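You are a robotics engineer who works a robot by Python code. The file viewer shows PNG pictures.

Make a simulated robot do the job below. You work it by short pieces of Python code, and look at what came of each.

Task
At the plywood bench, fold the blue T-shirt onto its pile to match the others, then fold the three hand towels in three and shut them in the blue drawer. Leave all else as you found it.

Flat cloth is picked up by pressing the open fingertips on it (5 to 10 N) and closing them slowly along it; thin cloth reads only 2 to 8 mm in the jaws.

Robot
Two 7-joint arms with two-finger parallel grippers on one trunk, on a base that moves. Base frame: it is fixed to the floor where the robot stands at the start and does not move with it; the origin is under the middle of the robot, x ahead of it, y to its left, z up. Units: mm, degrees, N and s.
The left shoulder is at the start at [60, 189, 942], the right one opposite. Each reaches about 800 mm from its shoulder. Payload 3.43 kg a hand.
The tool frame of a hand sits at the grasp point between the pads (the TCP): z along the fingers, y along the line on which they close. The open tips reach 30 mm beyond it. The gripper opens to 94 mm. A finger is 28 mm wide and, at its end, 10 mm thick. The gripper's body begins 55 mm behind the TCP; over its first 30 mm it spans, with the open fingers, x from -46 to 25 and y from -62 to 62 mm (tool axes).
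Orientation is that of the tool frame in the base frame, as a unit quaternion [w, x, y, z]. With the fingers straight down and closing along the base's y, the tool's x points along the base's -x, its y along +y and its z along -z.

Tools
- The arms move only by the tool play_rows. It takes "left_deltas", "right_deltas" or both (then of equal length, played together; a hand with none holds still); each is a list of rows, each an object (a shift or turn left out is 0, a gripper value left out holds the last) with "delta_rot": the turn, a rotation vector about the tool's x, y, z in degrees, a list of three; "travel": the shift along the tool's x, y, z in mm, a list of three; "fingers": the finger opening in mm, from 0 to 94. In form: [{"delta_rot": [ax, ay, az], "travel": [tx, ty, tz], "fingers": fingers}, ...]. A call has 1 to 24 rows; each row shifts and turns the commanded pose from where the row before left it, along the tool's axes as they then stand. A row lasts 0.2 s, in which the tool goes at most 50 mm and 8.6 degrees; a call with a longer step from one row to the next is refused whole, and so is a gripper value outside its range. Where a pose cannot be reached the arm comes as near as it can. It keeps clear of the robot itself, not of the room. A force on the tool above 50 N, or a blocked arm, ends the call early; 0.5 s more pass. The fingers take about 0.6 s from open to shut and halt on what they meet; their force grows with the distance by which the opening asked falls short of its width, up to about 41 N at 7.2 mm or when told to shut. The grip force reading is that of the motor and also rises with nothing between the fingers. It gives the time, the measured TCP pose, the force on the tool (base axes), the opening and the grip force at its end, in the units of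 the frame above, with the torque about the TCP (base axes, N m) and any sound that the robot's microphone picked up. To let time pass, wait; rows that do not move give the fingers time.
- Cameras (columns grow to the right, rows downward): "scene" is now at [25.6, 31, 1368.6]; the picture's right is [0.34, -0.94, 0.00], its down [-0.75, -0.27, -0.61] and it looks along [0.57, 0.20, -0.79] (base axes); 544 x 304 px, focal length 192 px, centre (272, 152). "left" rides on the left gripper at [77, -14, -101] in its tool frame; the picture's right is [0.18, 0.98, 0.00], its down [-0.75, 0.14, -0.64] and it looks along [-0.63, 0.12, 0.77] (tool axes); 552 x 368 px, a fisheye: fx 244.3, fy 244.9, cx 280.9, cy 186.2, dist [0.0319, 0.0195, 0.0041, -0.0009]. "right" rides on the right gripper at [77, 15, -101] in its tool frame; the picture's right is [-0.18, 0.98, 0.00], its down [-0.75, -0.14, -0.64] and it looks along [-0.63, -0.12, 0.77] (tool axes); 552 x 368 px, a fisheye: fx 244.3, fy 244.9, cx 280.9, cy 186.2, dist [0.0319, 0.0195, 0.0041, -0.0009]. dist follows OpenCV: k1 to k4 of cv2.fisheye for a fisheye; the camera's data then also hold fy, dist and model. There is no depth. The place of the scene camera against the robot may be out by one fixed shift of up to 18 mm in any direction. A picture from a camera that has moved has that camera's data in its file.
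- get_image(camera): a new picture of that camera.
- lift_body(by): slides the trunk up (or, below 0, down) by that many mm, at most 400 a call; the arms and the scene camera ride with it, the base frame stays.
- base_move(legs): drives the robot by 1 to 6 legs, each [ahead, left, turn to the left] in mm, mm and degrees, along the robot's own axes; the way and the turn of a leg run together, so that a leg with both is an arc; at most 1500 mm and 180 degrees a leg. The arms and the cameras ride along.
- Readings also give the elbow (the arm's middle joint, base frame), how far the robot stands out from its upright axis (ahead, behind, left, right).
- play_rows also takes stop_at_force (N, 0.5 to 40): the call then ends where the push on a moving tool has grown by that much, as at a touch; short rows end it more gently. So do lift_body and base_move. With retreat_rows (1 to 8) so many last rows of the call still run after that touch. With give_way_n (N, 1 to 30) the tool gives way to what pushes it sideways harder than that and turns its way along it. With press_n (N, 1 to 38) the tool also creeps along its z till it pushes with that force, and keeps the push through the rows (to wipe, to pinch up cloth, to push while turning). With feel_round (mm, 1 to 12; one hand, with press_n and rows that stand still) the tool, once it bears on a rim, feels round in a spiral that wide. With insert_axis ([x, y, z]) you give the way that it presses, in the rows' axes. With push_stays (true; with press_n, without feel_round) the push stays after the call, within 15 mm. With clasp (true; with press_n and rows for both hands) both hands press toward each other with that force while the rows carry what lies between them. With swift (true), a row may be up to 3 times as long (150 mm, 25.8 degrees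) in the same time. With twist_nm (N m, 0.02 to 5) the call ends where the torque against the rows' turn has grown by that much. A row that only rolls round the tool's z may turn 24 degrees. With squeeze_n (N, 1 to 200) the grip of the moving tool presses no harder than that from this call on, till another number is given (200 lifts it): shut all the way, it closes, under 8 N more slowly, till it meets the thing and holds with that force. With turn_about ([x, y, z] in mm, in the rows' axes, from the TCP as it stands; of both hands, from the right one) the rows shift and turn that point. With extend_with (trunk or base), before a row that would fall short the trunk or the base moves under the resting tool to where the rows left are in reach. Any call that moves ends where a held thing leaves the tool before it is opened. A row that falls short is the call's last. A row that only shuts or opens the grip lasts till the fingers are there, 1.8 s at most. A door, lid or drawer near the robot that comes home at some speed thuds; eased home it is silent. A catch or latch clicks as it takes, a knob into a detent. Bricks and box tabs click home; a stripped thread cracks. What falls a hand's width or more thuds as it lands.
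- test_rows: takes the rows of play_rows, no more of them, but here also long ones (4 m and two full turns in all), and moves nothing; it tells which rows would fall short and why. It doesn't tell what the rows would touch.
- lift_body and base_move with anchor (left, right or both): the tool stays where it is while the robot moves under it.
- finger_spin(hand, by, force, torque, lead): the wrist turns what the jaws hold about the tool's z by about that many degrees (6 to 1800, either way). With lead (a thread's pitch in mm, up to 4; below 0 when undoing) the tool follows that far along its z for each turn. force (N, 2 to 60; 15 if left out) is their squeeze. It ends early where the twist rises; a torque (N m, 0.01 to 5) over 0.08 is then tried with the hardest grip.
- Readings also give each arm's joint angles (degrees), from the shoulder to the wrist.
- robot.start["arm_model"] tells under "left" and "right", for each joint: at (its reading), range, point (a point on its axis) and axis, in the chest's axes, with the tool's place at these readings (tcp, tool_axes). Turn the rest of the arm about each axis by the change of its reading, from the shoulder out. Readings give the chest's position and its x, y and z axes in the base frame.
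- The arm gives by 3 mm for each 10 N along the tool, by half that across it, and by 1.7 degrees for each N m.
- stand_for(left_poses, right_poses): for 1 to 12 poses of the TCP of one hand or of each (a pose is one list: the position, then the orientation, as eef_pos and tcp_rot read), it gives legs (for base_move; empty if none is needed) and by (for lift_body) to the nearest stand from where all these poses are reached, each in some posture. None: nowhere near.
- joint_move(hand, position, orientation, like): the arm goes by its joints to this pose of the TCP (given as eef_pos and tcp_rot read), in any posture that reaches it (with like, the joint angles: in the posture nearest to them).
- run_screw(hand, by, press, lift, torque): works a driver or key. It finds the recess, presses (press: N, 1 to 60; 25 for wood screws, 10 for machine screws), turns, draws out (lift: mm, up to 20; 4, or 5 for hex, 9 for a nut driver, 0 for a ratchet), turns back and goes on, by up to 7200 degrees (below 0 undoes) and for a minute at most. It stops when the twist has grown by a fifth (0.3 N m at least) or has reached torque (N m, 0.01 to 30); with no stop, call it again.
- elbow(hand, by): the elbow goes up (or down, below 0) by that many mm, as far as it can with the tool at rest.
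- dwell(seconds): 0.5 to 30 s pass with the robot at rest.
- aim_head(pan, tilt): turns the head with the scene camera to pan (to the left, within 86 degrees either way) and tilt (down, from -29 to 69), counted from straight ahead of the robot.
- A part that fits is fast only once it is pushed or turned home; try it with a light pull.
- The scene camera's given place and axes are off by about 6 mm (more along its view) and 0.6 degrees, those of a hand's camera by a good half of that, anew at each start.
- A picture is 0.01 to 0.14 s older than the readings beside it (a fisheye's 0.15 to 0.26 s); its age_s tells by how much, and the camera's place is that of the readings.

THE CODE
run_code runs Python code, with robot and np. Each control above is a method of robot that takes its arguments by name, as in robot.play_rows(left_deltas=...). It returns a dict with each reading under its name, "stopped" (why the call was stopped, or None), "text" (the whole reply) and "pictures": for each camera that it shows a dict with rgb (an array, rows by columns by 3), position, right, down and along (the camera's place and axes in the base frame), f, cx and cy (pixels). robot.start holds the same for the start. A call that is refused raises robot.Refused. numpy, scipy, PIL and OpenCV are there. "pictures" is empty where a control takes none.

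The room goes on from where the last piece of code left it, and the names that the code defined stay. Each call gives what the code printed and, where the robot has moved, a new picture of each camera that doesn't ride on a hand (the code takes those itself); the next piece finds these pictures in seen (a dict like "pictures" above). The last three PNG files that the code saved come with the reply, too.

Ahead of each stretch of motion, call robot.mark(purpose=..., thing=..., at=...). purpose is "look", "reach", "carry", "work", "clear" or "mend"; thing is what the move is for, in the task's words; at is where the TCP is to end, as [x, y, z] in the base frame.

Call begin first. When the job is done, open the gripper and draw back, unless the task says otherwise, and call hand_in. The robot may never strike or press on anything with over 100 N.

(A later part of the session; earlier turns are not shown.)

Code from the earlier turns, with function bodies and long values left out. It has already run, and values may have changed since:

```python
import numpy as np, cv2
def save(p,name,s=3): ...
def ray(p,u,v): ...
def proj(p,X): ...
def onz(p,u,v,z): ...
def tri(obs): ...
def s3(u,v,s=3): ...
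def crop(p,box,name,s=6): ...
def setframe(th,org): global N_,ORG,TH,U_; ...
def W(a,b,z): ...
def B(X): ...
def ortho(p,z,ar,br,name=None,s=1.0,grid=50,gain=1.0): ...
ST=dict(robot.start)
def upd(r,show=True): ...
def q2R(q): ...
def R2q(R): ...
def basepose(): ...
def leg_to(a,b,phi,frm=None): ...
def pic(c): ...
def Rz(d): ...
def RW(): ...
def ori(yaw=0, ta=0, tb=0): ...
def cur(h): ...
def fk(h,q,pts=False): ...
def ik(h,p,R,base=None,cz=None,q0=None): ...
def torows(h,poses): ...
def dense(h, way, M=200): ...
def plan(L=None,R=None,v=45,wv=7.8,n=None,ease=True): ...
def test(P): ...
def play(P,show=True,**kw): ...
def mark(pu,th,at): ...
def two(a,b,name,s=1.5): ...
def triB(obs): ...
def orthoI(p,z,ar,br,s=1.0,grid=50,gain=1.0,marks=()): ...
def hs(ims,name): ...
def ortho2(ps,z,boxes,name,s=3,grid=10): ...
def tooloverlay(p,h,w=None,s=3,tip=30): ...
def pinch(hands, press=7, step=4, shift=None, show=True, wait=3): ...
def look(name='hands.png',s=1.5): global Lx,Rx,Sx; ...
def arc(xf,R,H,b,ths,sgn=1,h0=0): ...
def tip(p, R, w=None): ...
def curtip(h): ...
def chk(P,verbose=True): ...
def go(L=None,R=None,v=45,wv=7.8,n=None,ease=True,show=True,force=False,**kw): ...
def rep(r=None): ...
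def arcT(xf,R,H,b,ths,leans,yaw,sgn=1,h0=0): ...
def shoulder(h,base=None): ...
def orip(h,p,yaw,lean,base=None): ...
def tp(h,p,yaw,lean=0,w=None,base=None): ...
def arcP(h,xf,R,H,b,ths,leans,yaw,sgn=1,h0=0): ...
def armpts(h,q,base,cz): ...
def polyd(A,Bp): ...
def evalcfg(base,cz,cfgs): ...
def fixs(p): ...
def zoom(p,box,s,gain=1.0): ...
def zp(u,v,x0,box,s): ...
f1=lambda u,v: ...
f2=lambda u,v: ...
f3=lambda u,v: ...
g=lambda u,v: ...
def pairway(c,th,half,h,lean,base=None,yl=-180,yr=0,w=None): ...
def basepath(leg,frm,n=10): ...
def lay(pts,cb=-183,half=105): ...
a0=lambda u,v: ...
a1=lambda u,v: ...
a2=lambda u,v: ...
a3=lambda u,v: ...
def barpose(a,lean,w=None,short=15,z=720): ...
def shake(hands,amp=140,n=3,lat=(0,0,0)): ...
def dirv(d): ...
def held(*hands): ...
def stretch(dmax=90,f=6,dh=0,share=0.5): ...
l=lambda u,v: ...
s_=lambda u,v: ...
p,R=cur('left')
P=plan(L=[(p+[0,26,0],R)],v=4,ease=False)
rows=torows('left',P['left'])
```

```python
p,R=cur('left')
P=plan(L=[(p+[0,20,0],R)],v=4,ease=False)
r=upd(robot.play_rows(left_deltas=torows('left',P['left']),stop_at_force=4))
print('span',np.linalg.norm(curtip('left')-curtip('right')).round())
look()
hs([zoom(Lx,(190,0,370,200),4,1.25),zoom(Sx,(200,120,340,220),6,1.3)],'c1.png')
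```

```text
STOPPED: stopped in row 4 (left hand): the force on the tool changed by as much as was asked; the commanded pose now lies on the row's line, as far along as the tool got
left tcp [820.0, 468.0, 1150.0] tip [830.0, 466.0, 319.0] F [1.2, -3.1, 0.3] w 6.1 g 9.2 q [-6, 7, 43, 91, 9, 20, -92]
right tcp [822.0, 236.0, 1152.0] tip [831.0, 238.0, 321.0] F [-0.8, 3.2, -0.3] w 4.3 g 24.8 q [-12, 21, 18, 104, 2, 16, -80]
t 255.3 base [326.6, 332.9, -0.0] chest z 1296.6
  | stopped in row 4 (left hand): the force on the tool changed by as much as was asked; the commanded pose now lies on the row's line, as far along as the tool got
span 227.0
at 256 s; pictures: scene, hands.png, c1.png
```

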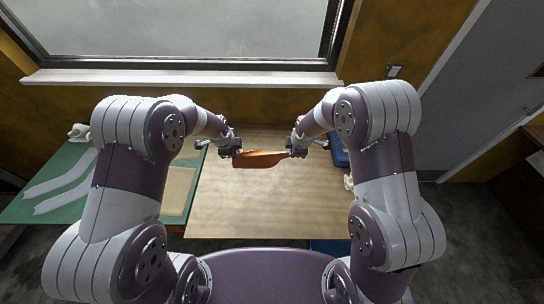

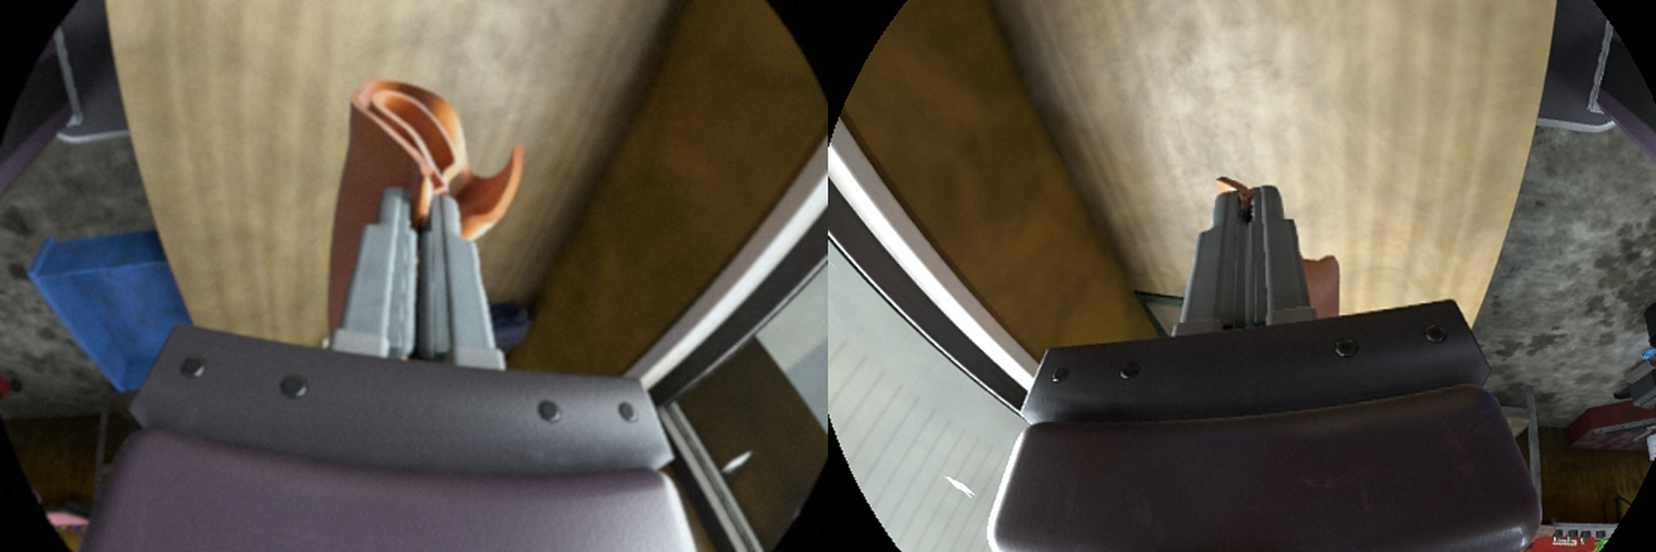

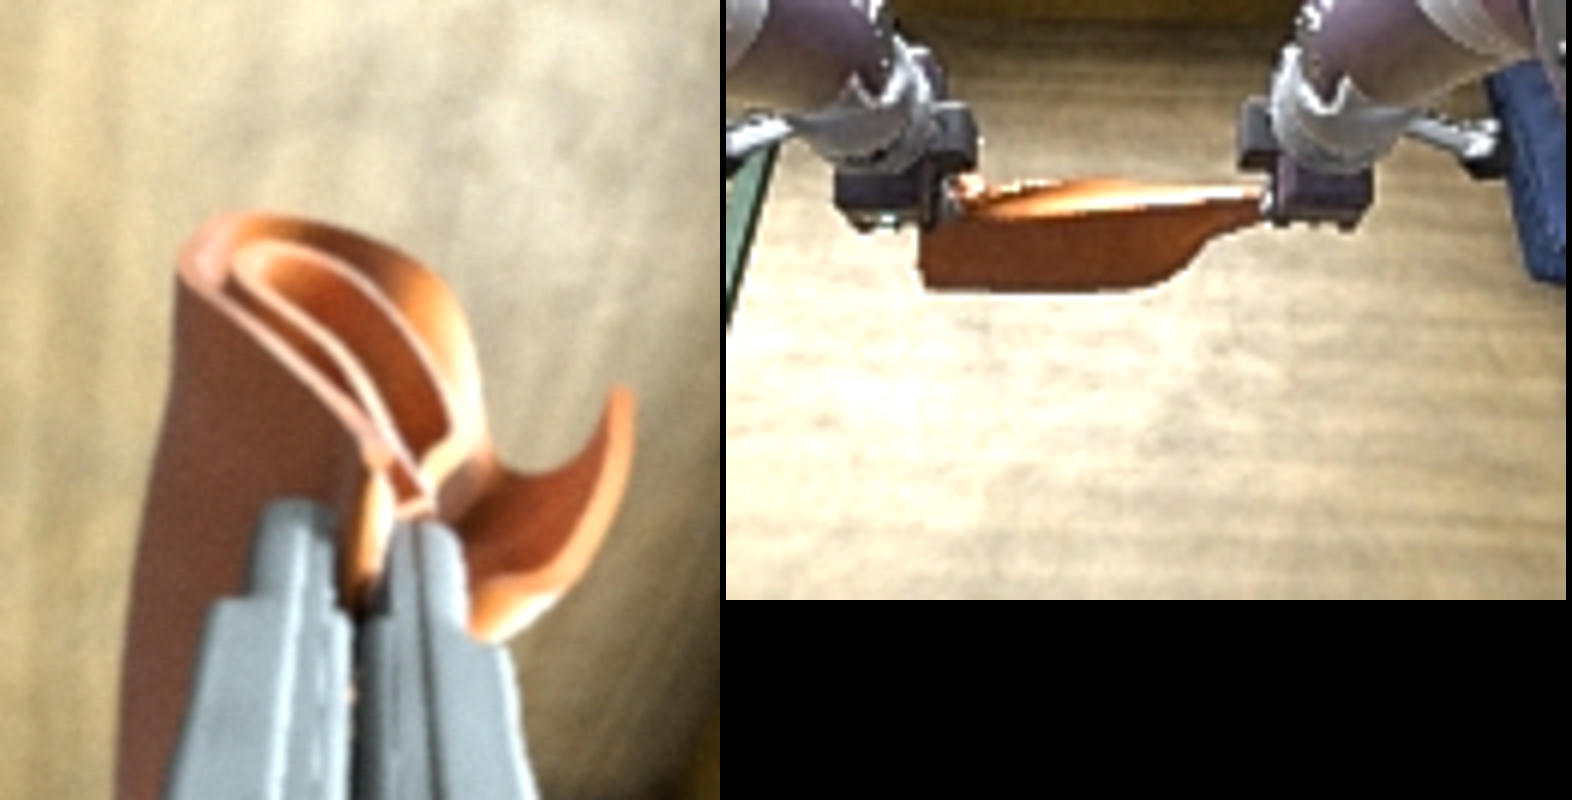

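```python
look()
print(ST.keys())
rep()
print(curtip('left'),curtip('right'))
from PIL import Image
Image.fromarray(Sx['rgb']).resize((1632,912),Image.LANCZOS).save('scene_big.png')
```

```text
dict_keys(['stopped', 'text', 'clock', 'left_eef_pos', 'left_tcp_rot', 'left_ft_force', 'left_torque', 'left_gripper_width', 'left_finger_force', 'left_joint angles', 'left_elbow', 'right_eef_pos', 'right_tcp_rot', 'right_ft_force', 'right_torque', 'right_gripper_width', 'right_finger_force', 'right_joint angles', 'right_elbow', 'trunk travel left (down, up)', 'robot x, y, heading', 'stands out', 'chest position', 'chest axes', 'head pan, tilt', 'pictures', 'arm_model', "left joints allow a turn about the tool's z of", "right joints allow a turn about the tool's z of", 'left_mean force', 'right_mean force', 'left hand out of reach, approached as far as the arm can', 'cut short', 'stopped in row 4 (right hand)', 'stopped in row 6 (right hand)', 'stopped in row 12 (right hand)', 'stopped in row 13 (left hand)', 'stopped in row 4 (left hand)'])
left tcp [820.0, 468.0, 1150.0] tip [830.0, 466.0, 319.0] F [1.2, -3.1, 0.3] w 6.1 g 9.2 q [-6, 7, 43, 91, 9, 20, -92]
right tcp [822.0, 236.0, 1152.0] tip [831.0, 238.0, 321.0] F [-0.8, 3.2, -0.3] w 4.3 g 24.8 q [-12, 21, 18, 104, 2, 16, -80]
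t 255.3 base [326.6, 332.9, -0.0] chest z 1296.6
[829.96276259 465.58533746 319.15960281] [831.30942425 238.17134299 320.53053641]
at 256 s; pictures: hands.png, scene_big.png
```

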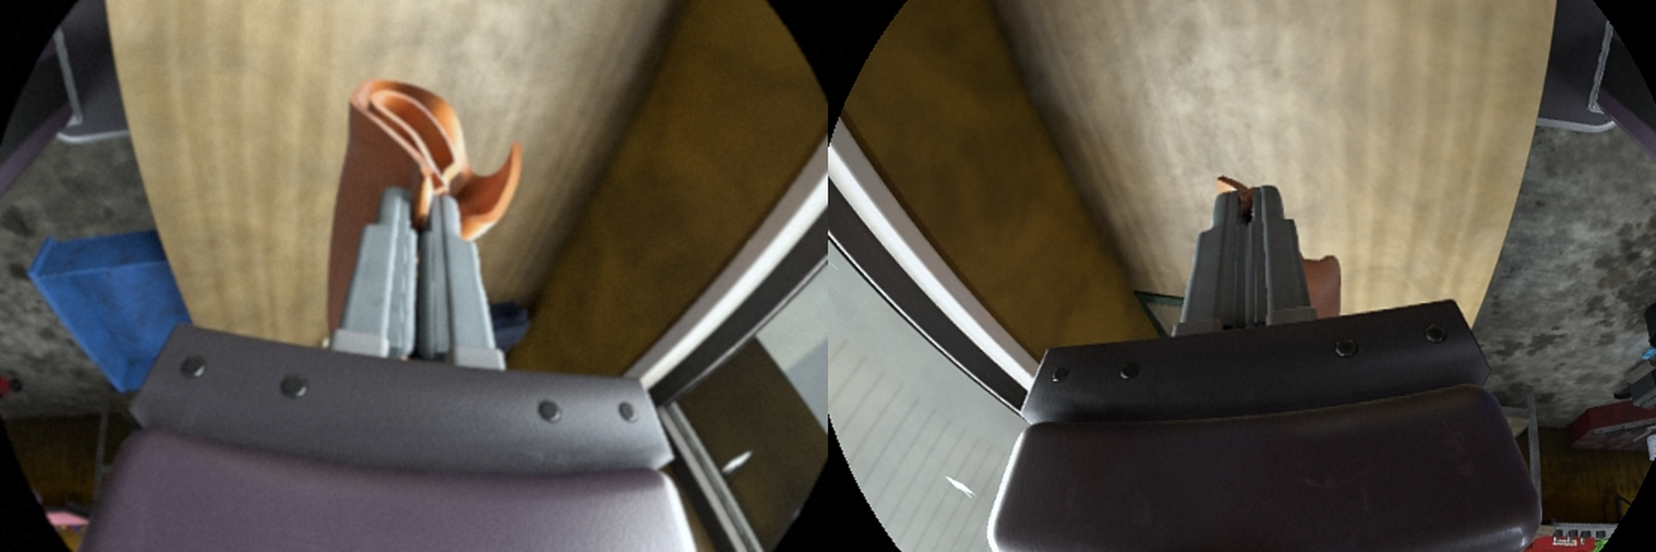

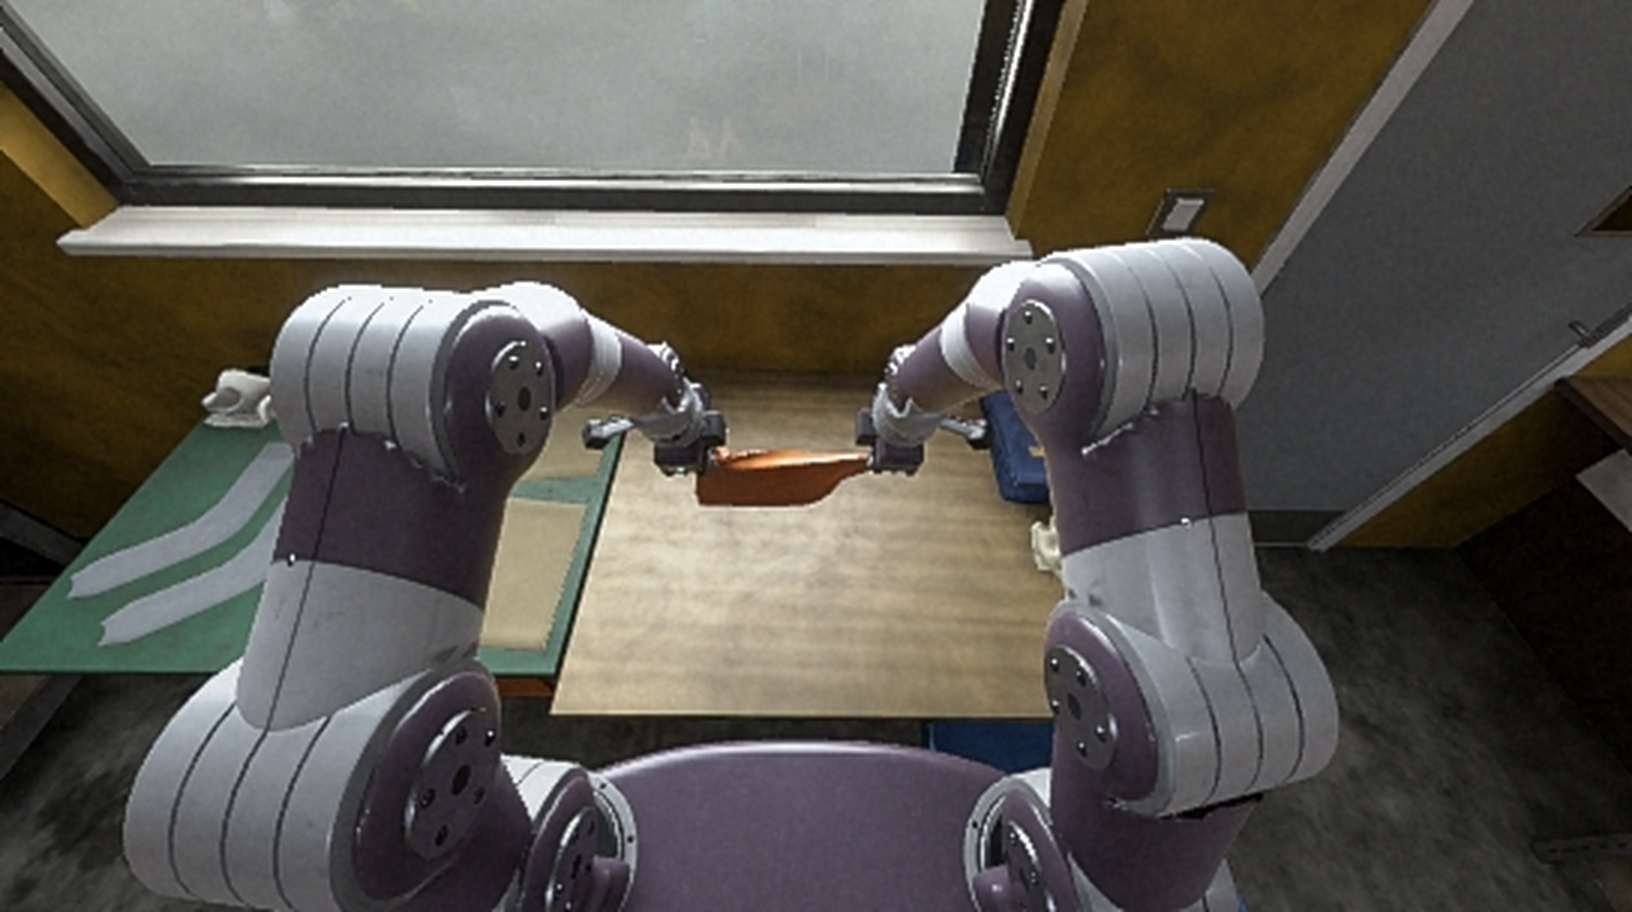

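```python
import time,datetime
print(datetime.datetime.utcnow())
save(zoom(Lx,(200,40,370,200),6,1.2),'z1.png')
save(zoom(Sx,(210,125,320,180),12,1.3),'z2.png')
save(zoom(Rx,(220,90,380,230),6,1.5),'z3.png')
```

```text
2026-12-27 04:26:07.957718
Traceback (most recent call last):
  File "code89", line 3, in <module>
    save(zoom(Lx,(200,40,370,200),6,1.2),'z1.png')
    ~~~~^^^^^^^^^^^^^^^^^^^^^^^^^^^^^^^^^^^^^^^^^^
  File "code1", line 8, in save
    im=Image.fromarray(p['rgb']); im=im.resize((im.width*s,im.height*s),Image.LANCZOS); im.save(name)
                       ~^^^^^^^
IndexError: only integers, slices (`:`), ellipsis (`...`), numpy.newaxis (`None`) and integer or boolean arrays are valid indices
at 256 s; pictures: none, as the robot has not moved
```

```python
def sv(im,name): Image.fromarray(im).save(name)
sv(zoom(Lx,(200,40,370,200),6,1.2),'z1.png')
sv(zoom(Sx,(210,125,320,180),12,1.3),'z2.png')
sv(zoom(Rx,(220,90,380,230),6,1.5),'z3.png')
```

```text
at 256 s; pictures: z1.png, z2.png, z3.png
```

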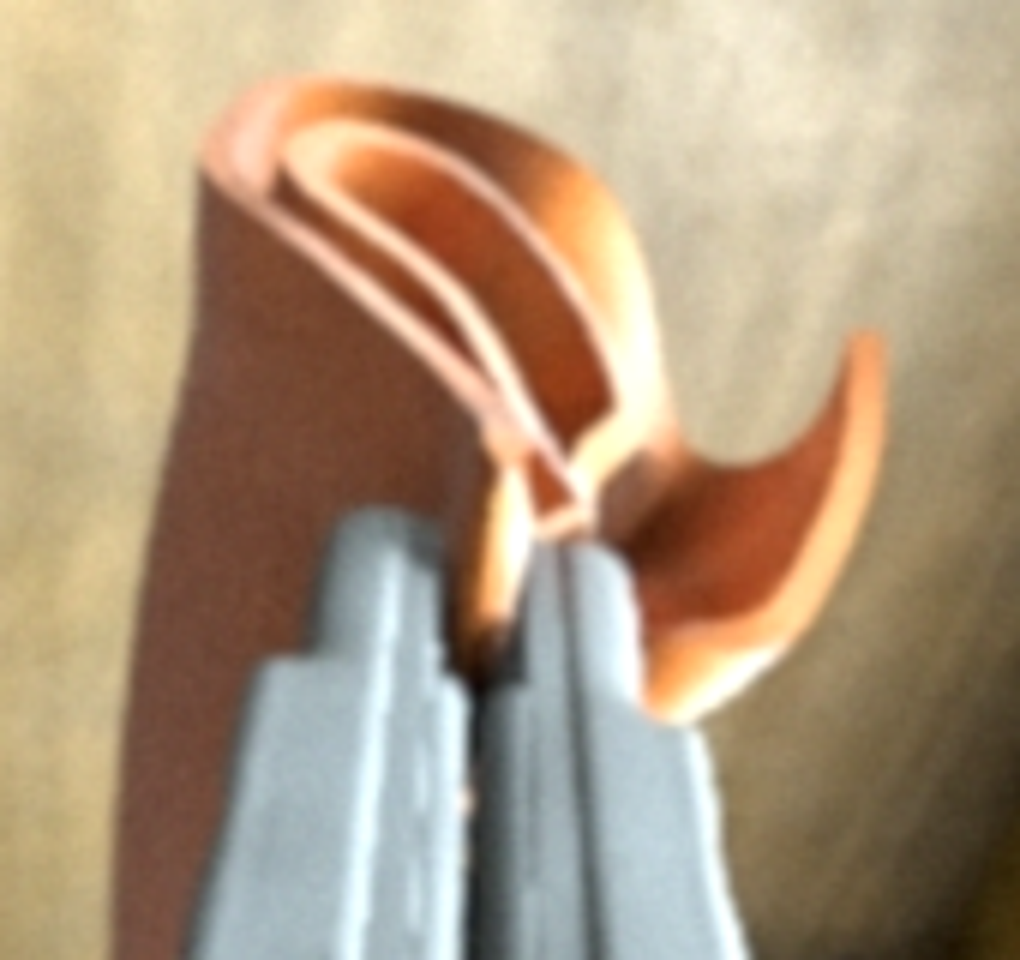

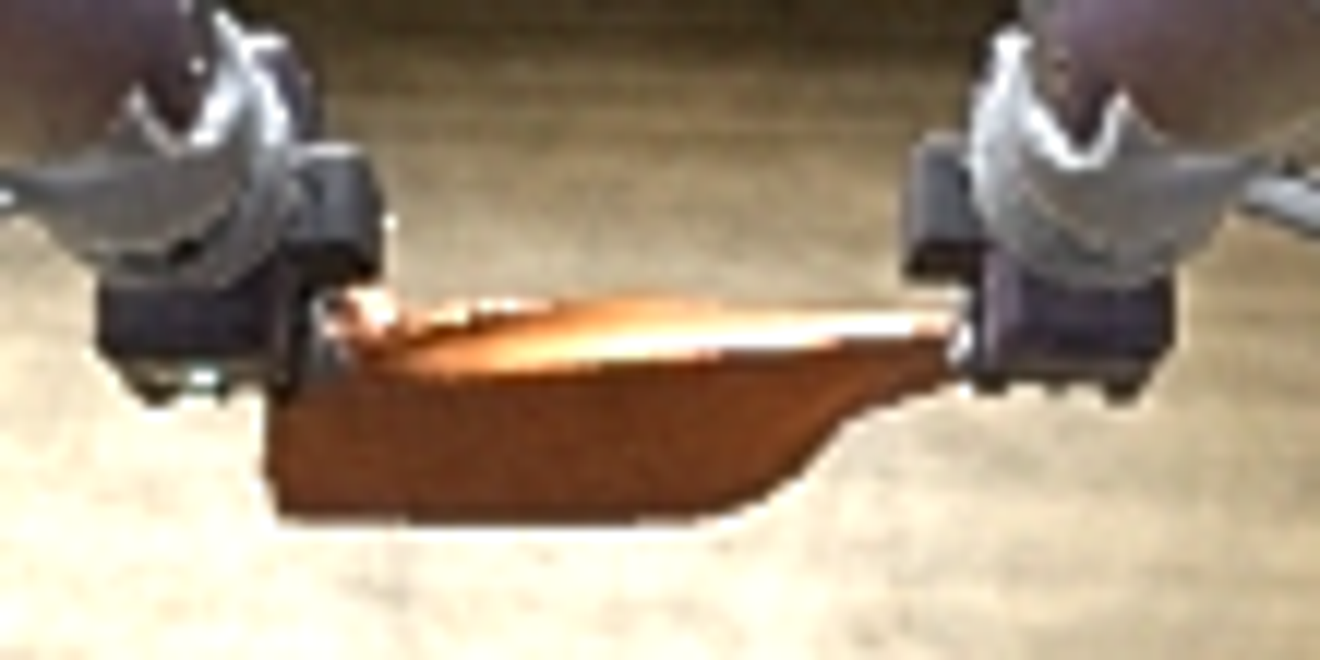

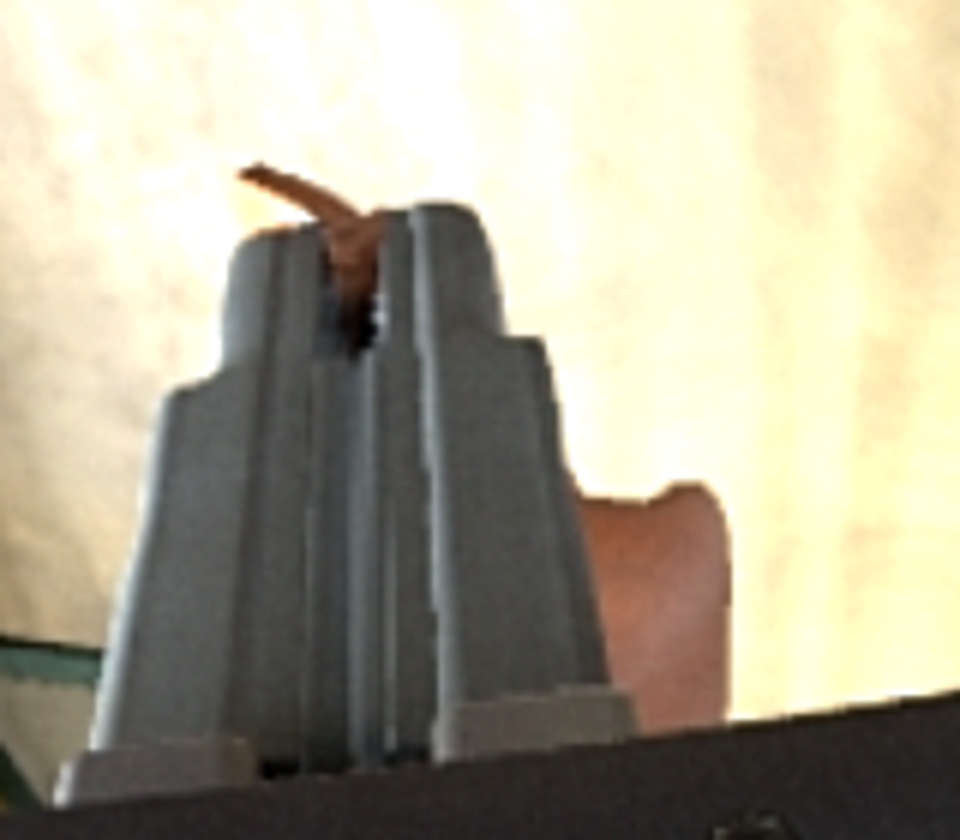

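```python
mark('carry','orange hand towel',(685,466,838))
r=robot.lift_body(by=-110); upd(r)
L=[tp('left',(815,466,118),-90,20),tp('left',(765,466,62),-90,22),tp('left',(695,466,7),-90,22)]
R=[tp('right',(815,241,118),90,20),tp('right',(765,241,62),90,22),tp('right',(695,241,7),90,22)]
go(L=L,R=R,v=35)
look()
```

```text
left tcp [819.0, 468.0, 1041.0] tip [829.0, 466.0, 210.0] F [1.1, -3.2, 0.4] w 6.1 g 9.5 q [-6, 7, 43, 91, 8, 20, -90]
right tcp [821.0, 236.0, 1043.0] tip [831.0, 238.0, 211.0] F [-0.4, 2.9, -0.1] w 4.3 g 24.6 q [-12, 21, 19, 104, 2, 16, -80]
t 257.6 base [326.6, 332.9, -0.0] chest z 1186.6
left tcp [685.0, 469.0, 839.0] tip [697.0, 467.0, 8.0] F [2.5, -2.3, 5.1] w 6.7 g 11.5 q [-10, 25, 64, 100, 0, -31, -80]
right tcp [686.0, 237.0, 838.0] tip [697.0, 240.0, 7.0] F [-0.1, 3.8, 1.8] w 4.3 g 25.1 q [-18, 38, 44, 111, 0, -36, -73]
t 259.9 base [326.6, 332.9, -0.0] chest z 1187.4
   err left [1.2 1.3 0.9] [ 0.  -0.6  0.1]
   err right [ 1.5 -0.7  0.3] [ 0.  -0.6 -0.1]
at 260 s; pictures: scene, hands.png
```

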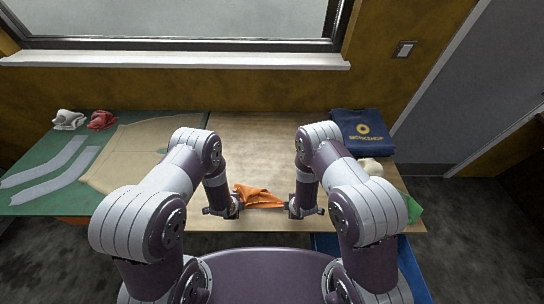

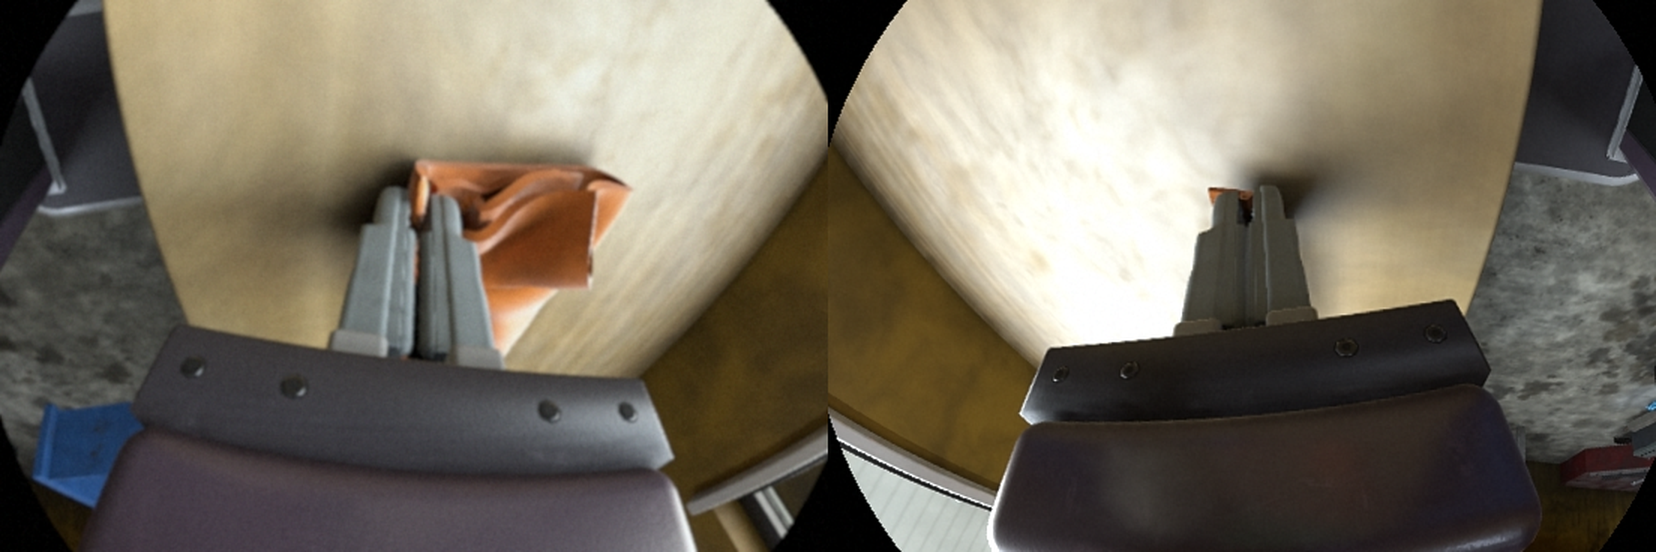

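```python
look()
sv(zoom(Lx,(250,85,440,250),6,1.2),'z1.png')
sv(zoom(Sx,(210,165,320,225),12,1.2),'z2.png')
```

```text
at 260 s; pictures: hands.png, z1.png, z2.png
```

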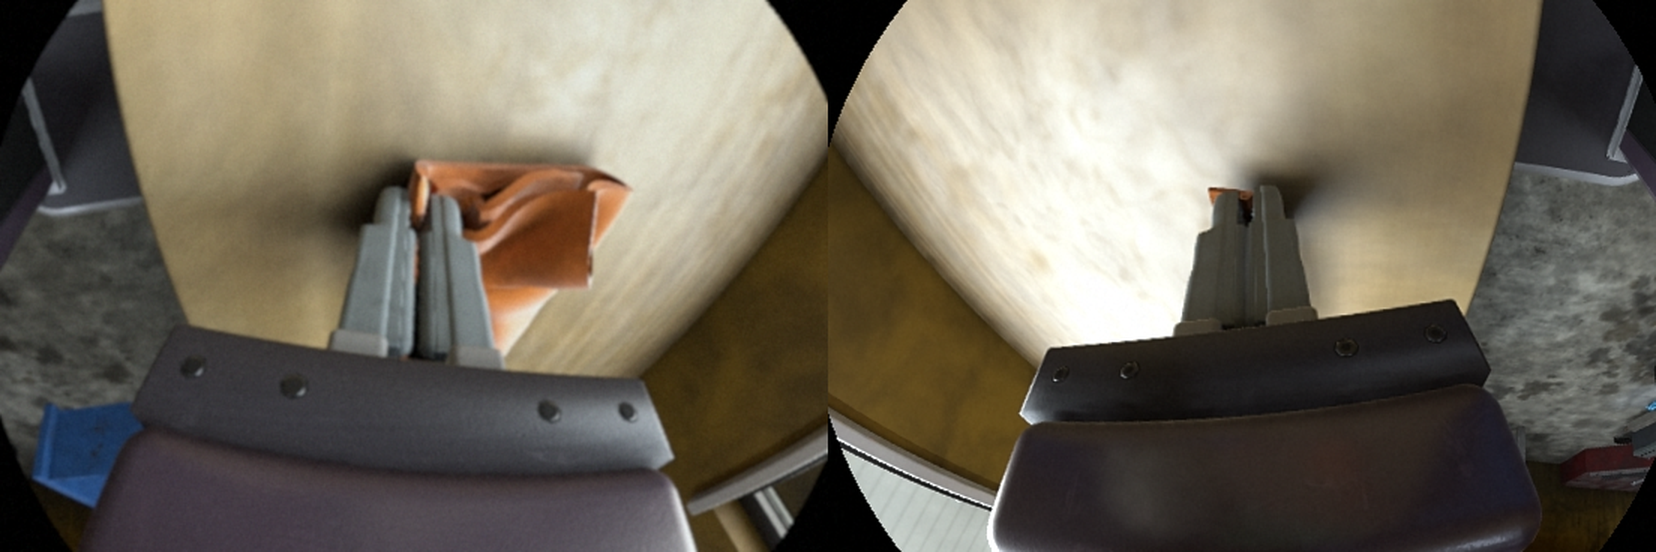

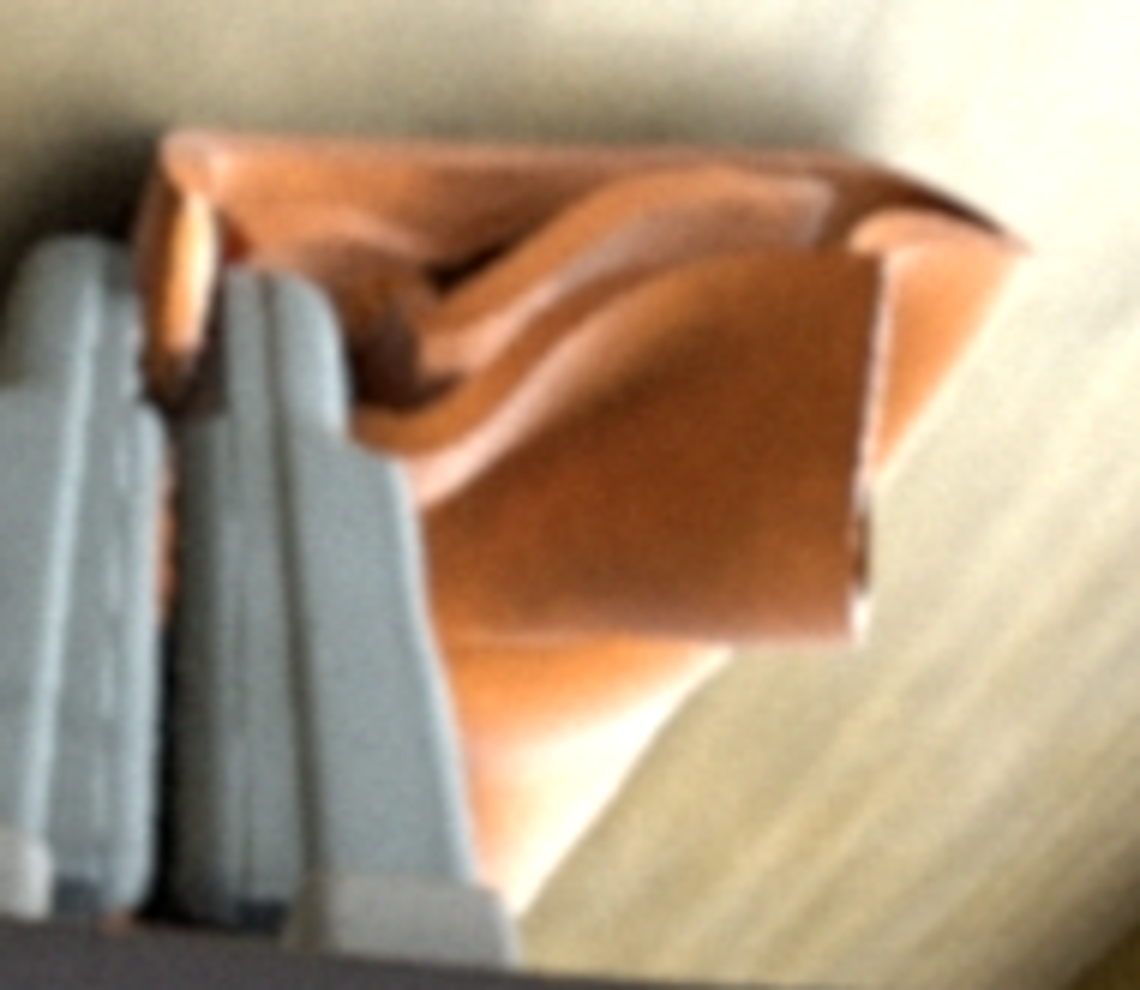

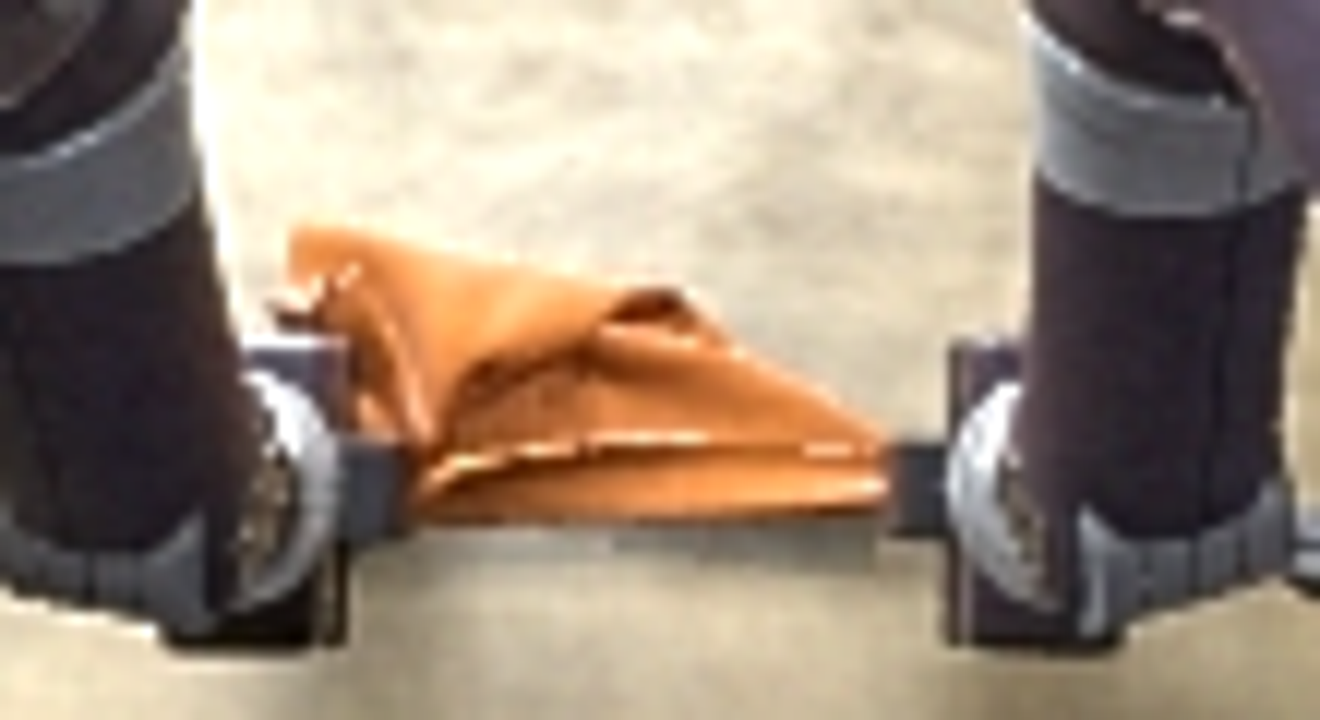

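```python
bl=(250,85,440,250); bs=(210,165,320,225)
for pl,ps in (((860,630),(278,305)),((860,630),(350,268)),((1025,250),(300,230)),((885,260),(350,268)),((885,260),(278,305))):
    print(pl,ps,triB([(Lx,*zp(*pl,0,bl,6)),(Sx,*zp(*ps,0,bs,12))]))
for pl in ((180,135),(850,155),(1025,250),(520,900)):
    print(pl,onz(Lx,*zp(*pl,0,bl,6),805).round())
```

```text
(860, 630) (278, 305) (array([742.1, 476.6, 865. ]), [0.8, 0.8])
(860, 630) (350, 268) (array([766.5, 456.9, 850.5]), [3.1, 3.1])
(1025, 250) (300, 230) (array([801.4, 488. , 820.3]), [7.7, 7.7])
(885, 260) (350, 268) (array([798.4, 472.3, 800.5]), [10.5, 10.5])
(885, 260) (278, 305) (array([766.5, 489.9, 825.6]), [6.5, 6.5])
(180, 135) [502. 687. 805.]
(850, 155) [590. 718. 805.]
(1025, 250) [643. 722. 805.]
(520, 900) [661. 563. 805.]
at 260 s; pictures: none, as the robot has not moved
```

```python
mark('reach','free corner of the orange hand towel',(735,500,960))
L=[tp('left',(692,472,10),-90,22,18),tp('left',(682,488,55),-90,18,24),tp('left',(735,500,135),-90,8,40)]
go(L=L,v=35,squeeze_n=200)
look()
```

```text
left tcp [731.0, 501.0, 965.0] tip [735.0, 500.0, 132.0] F [-0.4, 0.4, 0.4] w 40.6 g 0.1 q [-4, 15, 39, 106, 0, 13, -86]
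right tcp [685.0, 237.0, 837.0] tip [696.0, 240.0, 6.0] F [1.3, 0.1, 2.5] w 4.3 g 24.9 q [-18, 38, 46, 109, 1, -35, -73]
t 261.8 base [326.6, 332.9, 0.1] chest z 1190.3
   err left [ 0.3  0.4 -2.5] [ 0.2  0.8 -0.5]
at 262 s; pictures: scene, hands.png
```

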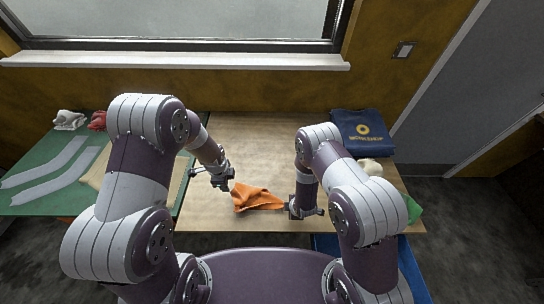

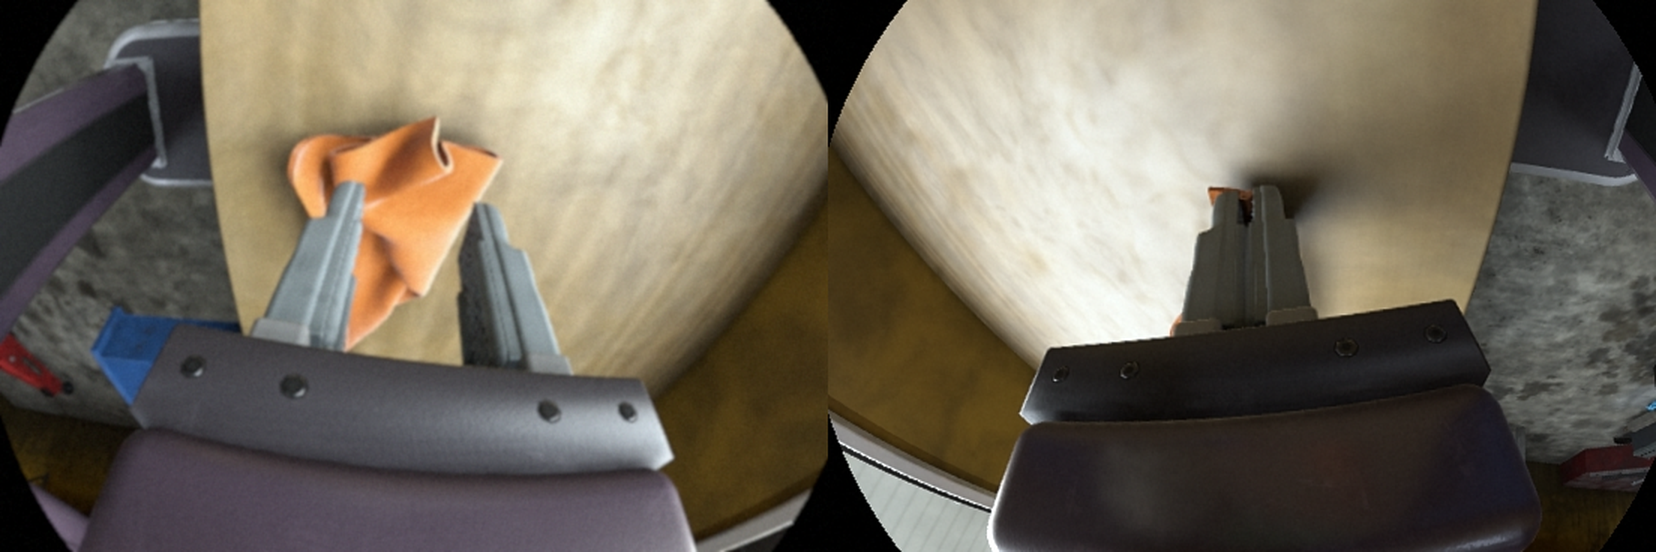

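```python
look()
bl=(175,60,355,240); bs=(210,165,320,225)
sv(zoom(Lx,bl,6,1.0),'z1.png')
sv(zoom(Sx,bs,12,1.1),'z2.png')
```

```text
at 262 s; pictures: hands.png, z1.png, z2.png
```

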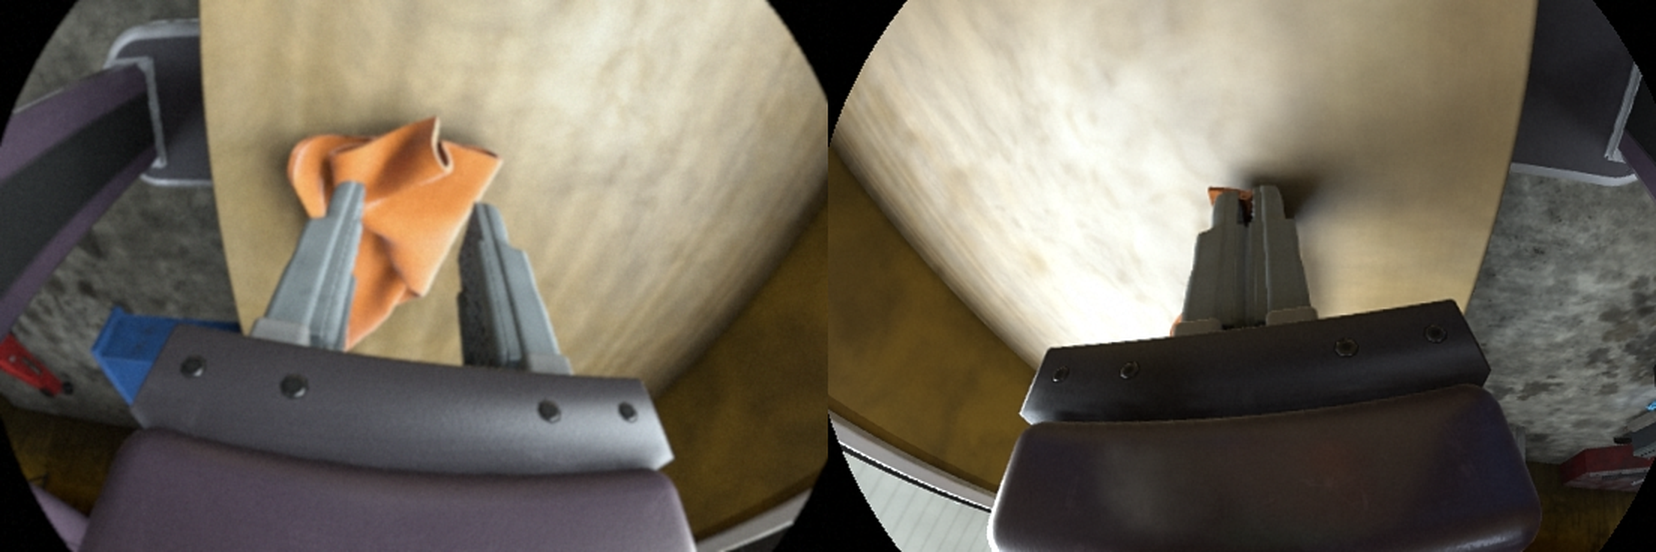

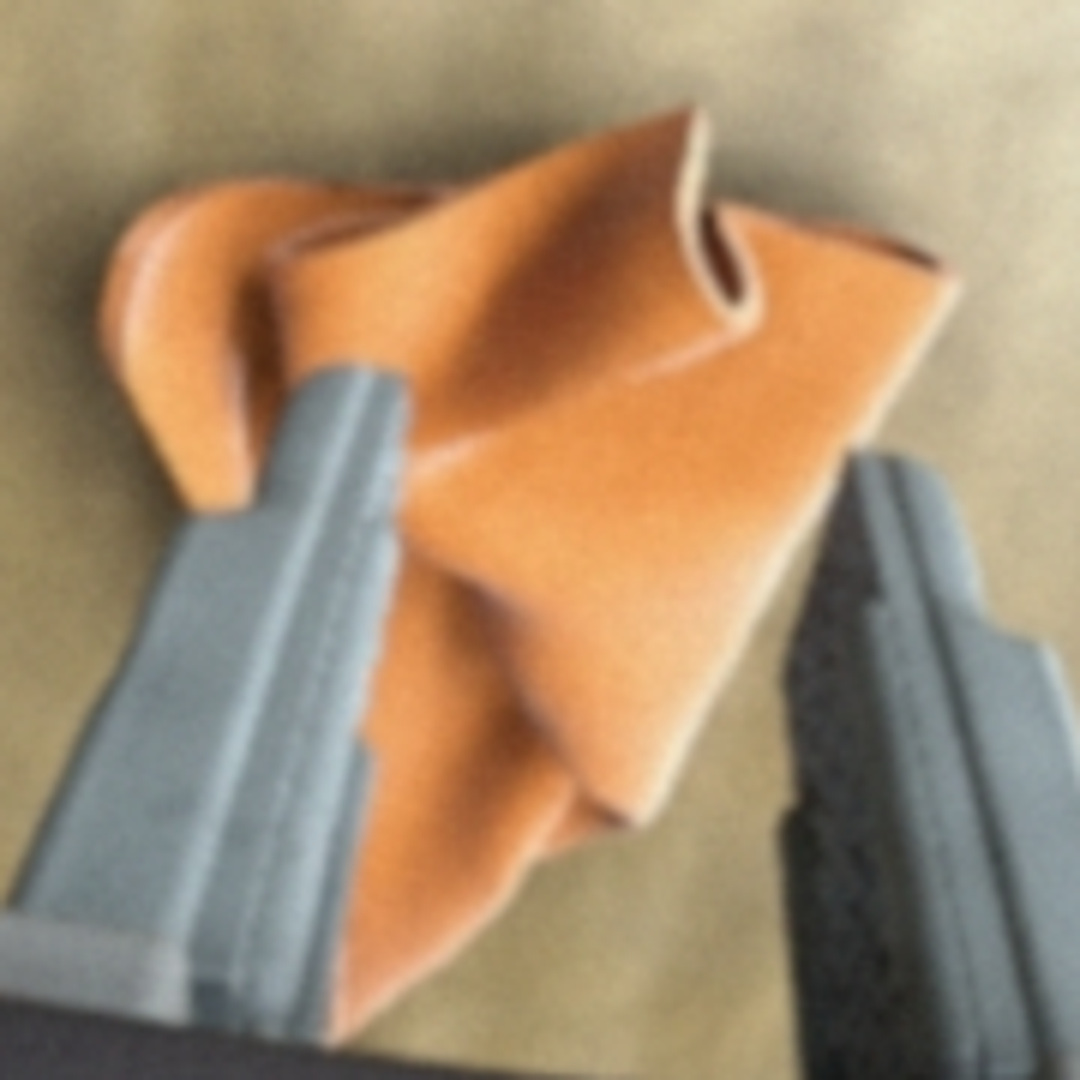

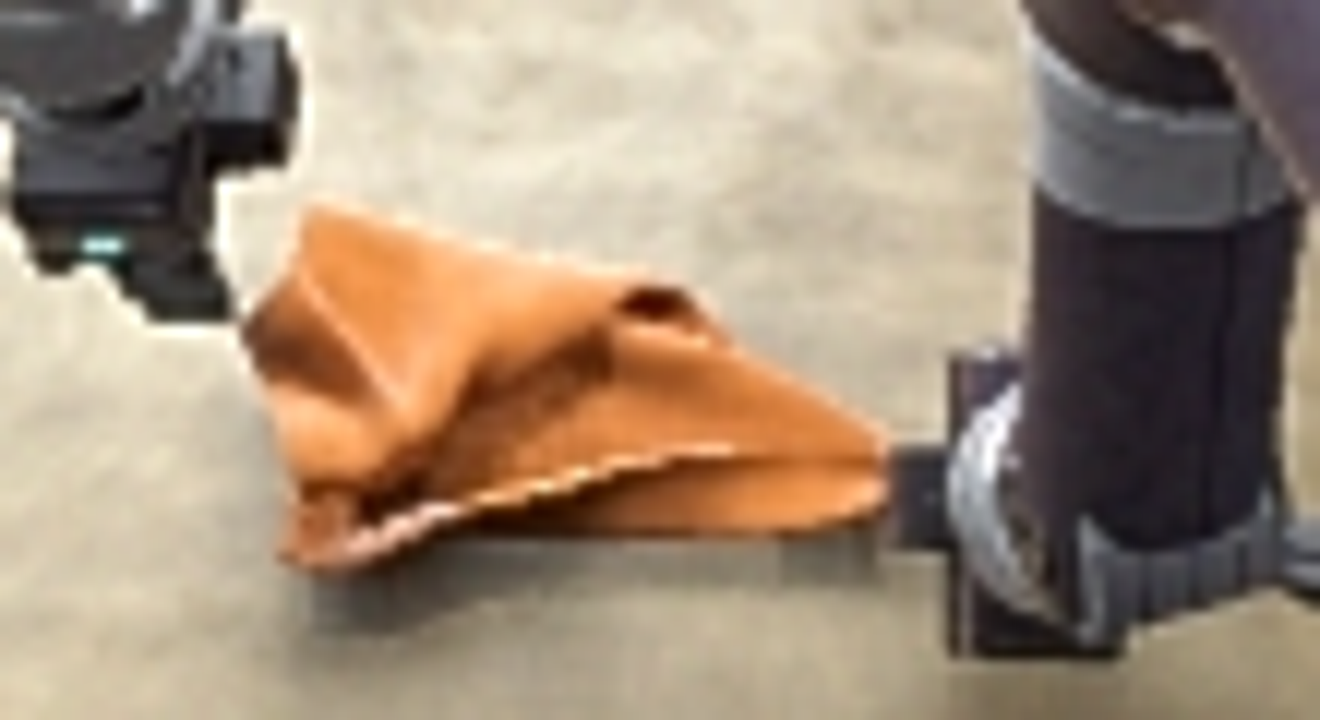

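```python
def oz(p,u,v,z): return B(onz(p,u,v,z)).round()
for pl,ps in (((700,105),(243,333)),((742,328),(300,268)),((960,280),(310,205)),((640,825),(680,285)),((275,260),(300,480)),((410,480),(400,410)),((110,290),(285,560))):
    print(pl,ps,triB([(Lx,*zp(*pl,0,bl,6)),(Sx,*zp(*ps,0,bs,12))]))
```

```text
(700, 105) (243, 333) (array([766.4, 506.8, 789.6]), [2.5, 2.5])
(742, 328) (300, 268) (array([773.3, 478.8, 830.1]), [2.5, 2.5])
(960, 280) (310, 205) (array([820.9, 484.2, 799. ]), [0.7, 0.7])
(640, 825) (680, 285) (array([782.5, 335. , 803.2]), [0.2, 0.2])
(275, 260) (300, 480) (array([693. , 474.3, 815.9]), [5.7, 5.7])
(410, 480) (400, 410) (array([719. , 437.3, 822.9]), [2.8, 2.8])
(110, 290) (285, 560) (array([662.7, 472.6, 825. ]), [2.6, 2.6])
at 262 s; pictures: none, as the robot has not moved
```

```python
hs([orthoI(Lx,812,(640,860),(330,560),3,grid=20),orthoI(Sx,812,(640,860),(330,560),3,grid=20)],'o.png')
for z in (800,810,820,830): print(z,oz(Lx,*zp(700,105,0,bl,6),z),oz(Sx,*zp(243,333,0,bs,12),z))
```

```text
800 [762. 511. 800.] [764. 503. 800.]
810 [760. 513. 810.] [759. 501. 810.]
820 [758. 516. 820.] [754. 499. 820.]
830 [755. 519. 830.] [749. 496. 830.]
at 262 s; pictures: o.png
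```

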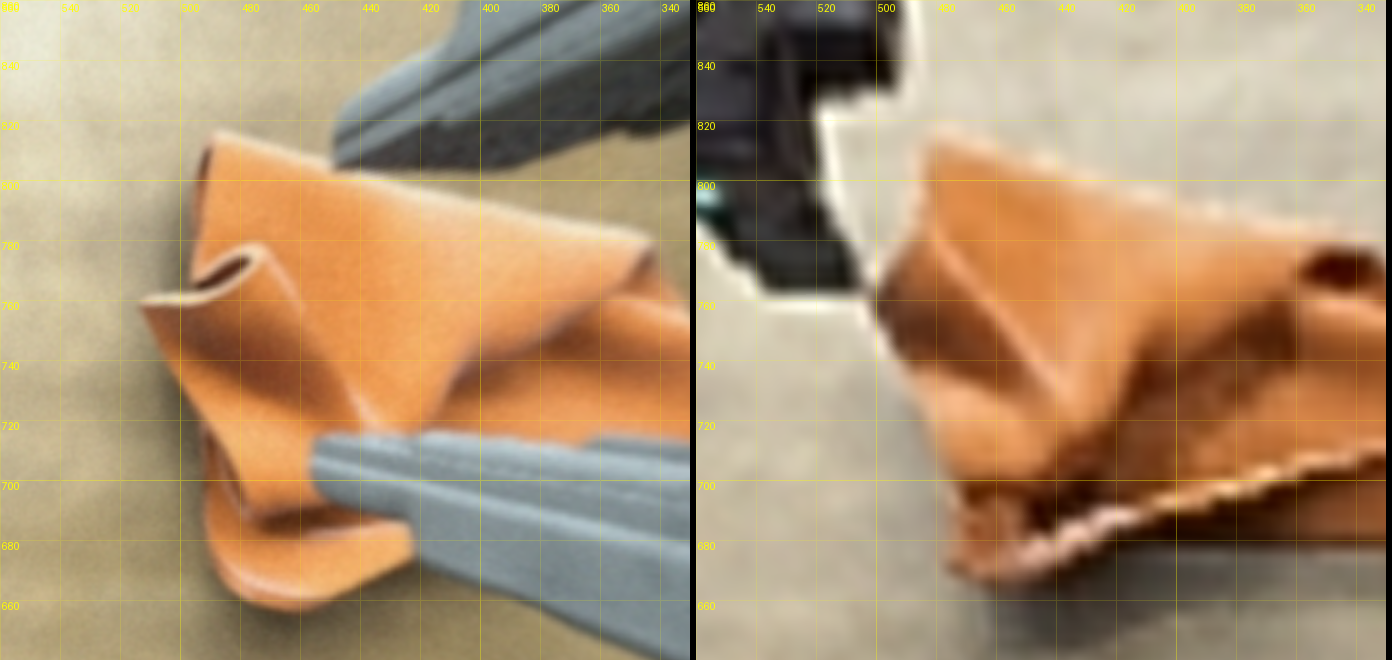

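```python
mark('reach','free corner of the orange hand towel',(750,508,838))
go(L=[tp('left',(748,510,60),-90,4,46),tp('left',(750,508,8),-90,3,46)],v=35)
look()
sv(zoom(Lx,(200,70,380,220),6,1.0),'z1.png')
```

```text
left tcp [749.0, 508.0, 841.0] tip [750.0, 508.0, 8.0] F [-0.2, 0.6, 0.6] w 46.1 g 0.1 q [-2, 39, 42, 88, -1, 8, -87]
right tcp [685.0, 236.0, 837.0] tip [696.0, 240.0, 6.0] F [1.0, 0.0, 2.1] w 4.3 g 24.6 q [-18, 38, 46, 109, 1, -35, -73]
t 263.1 base [326.6, 332.9, 0.1] chest z 1190.2
   err left [ 0.3  0.1 -0.1] [-0.1 -0.1 -0. ]
at 263 s; pictures: scene, hands.png, z1.png
```

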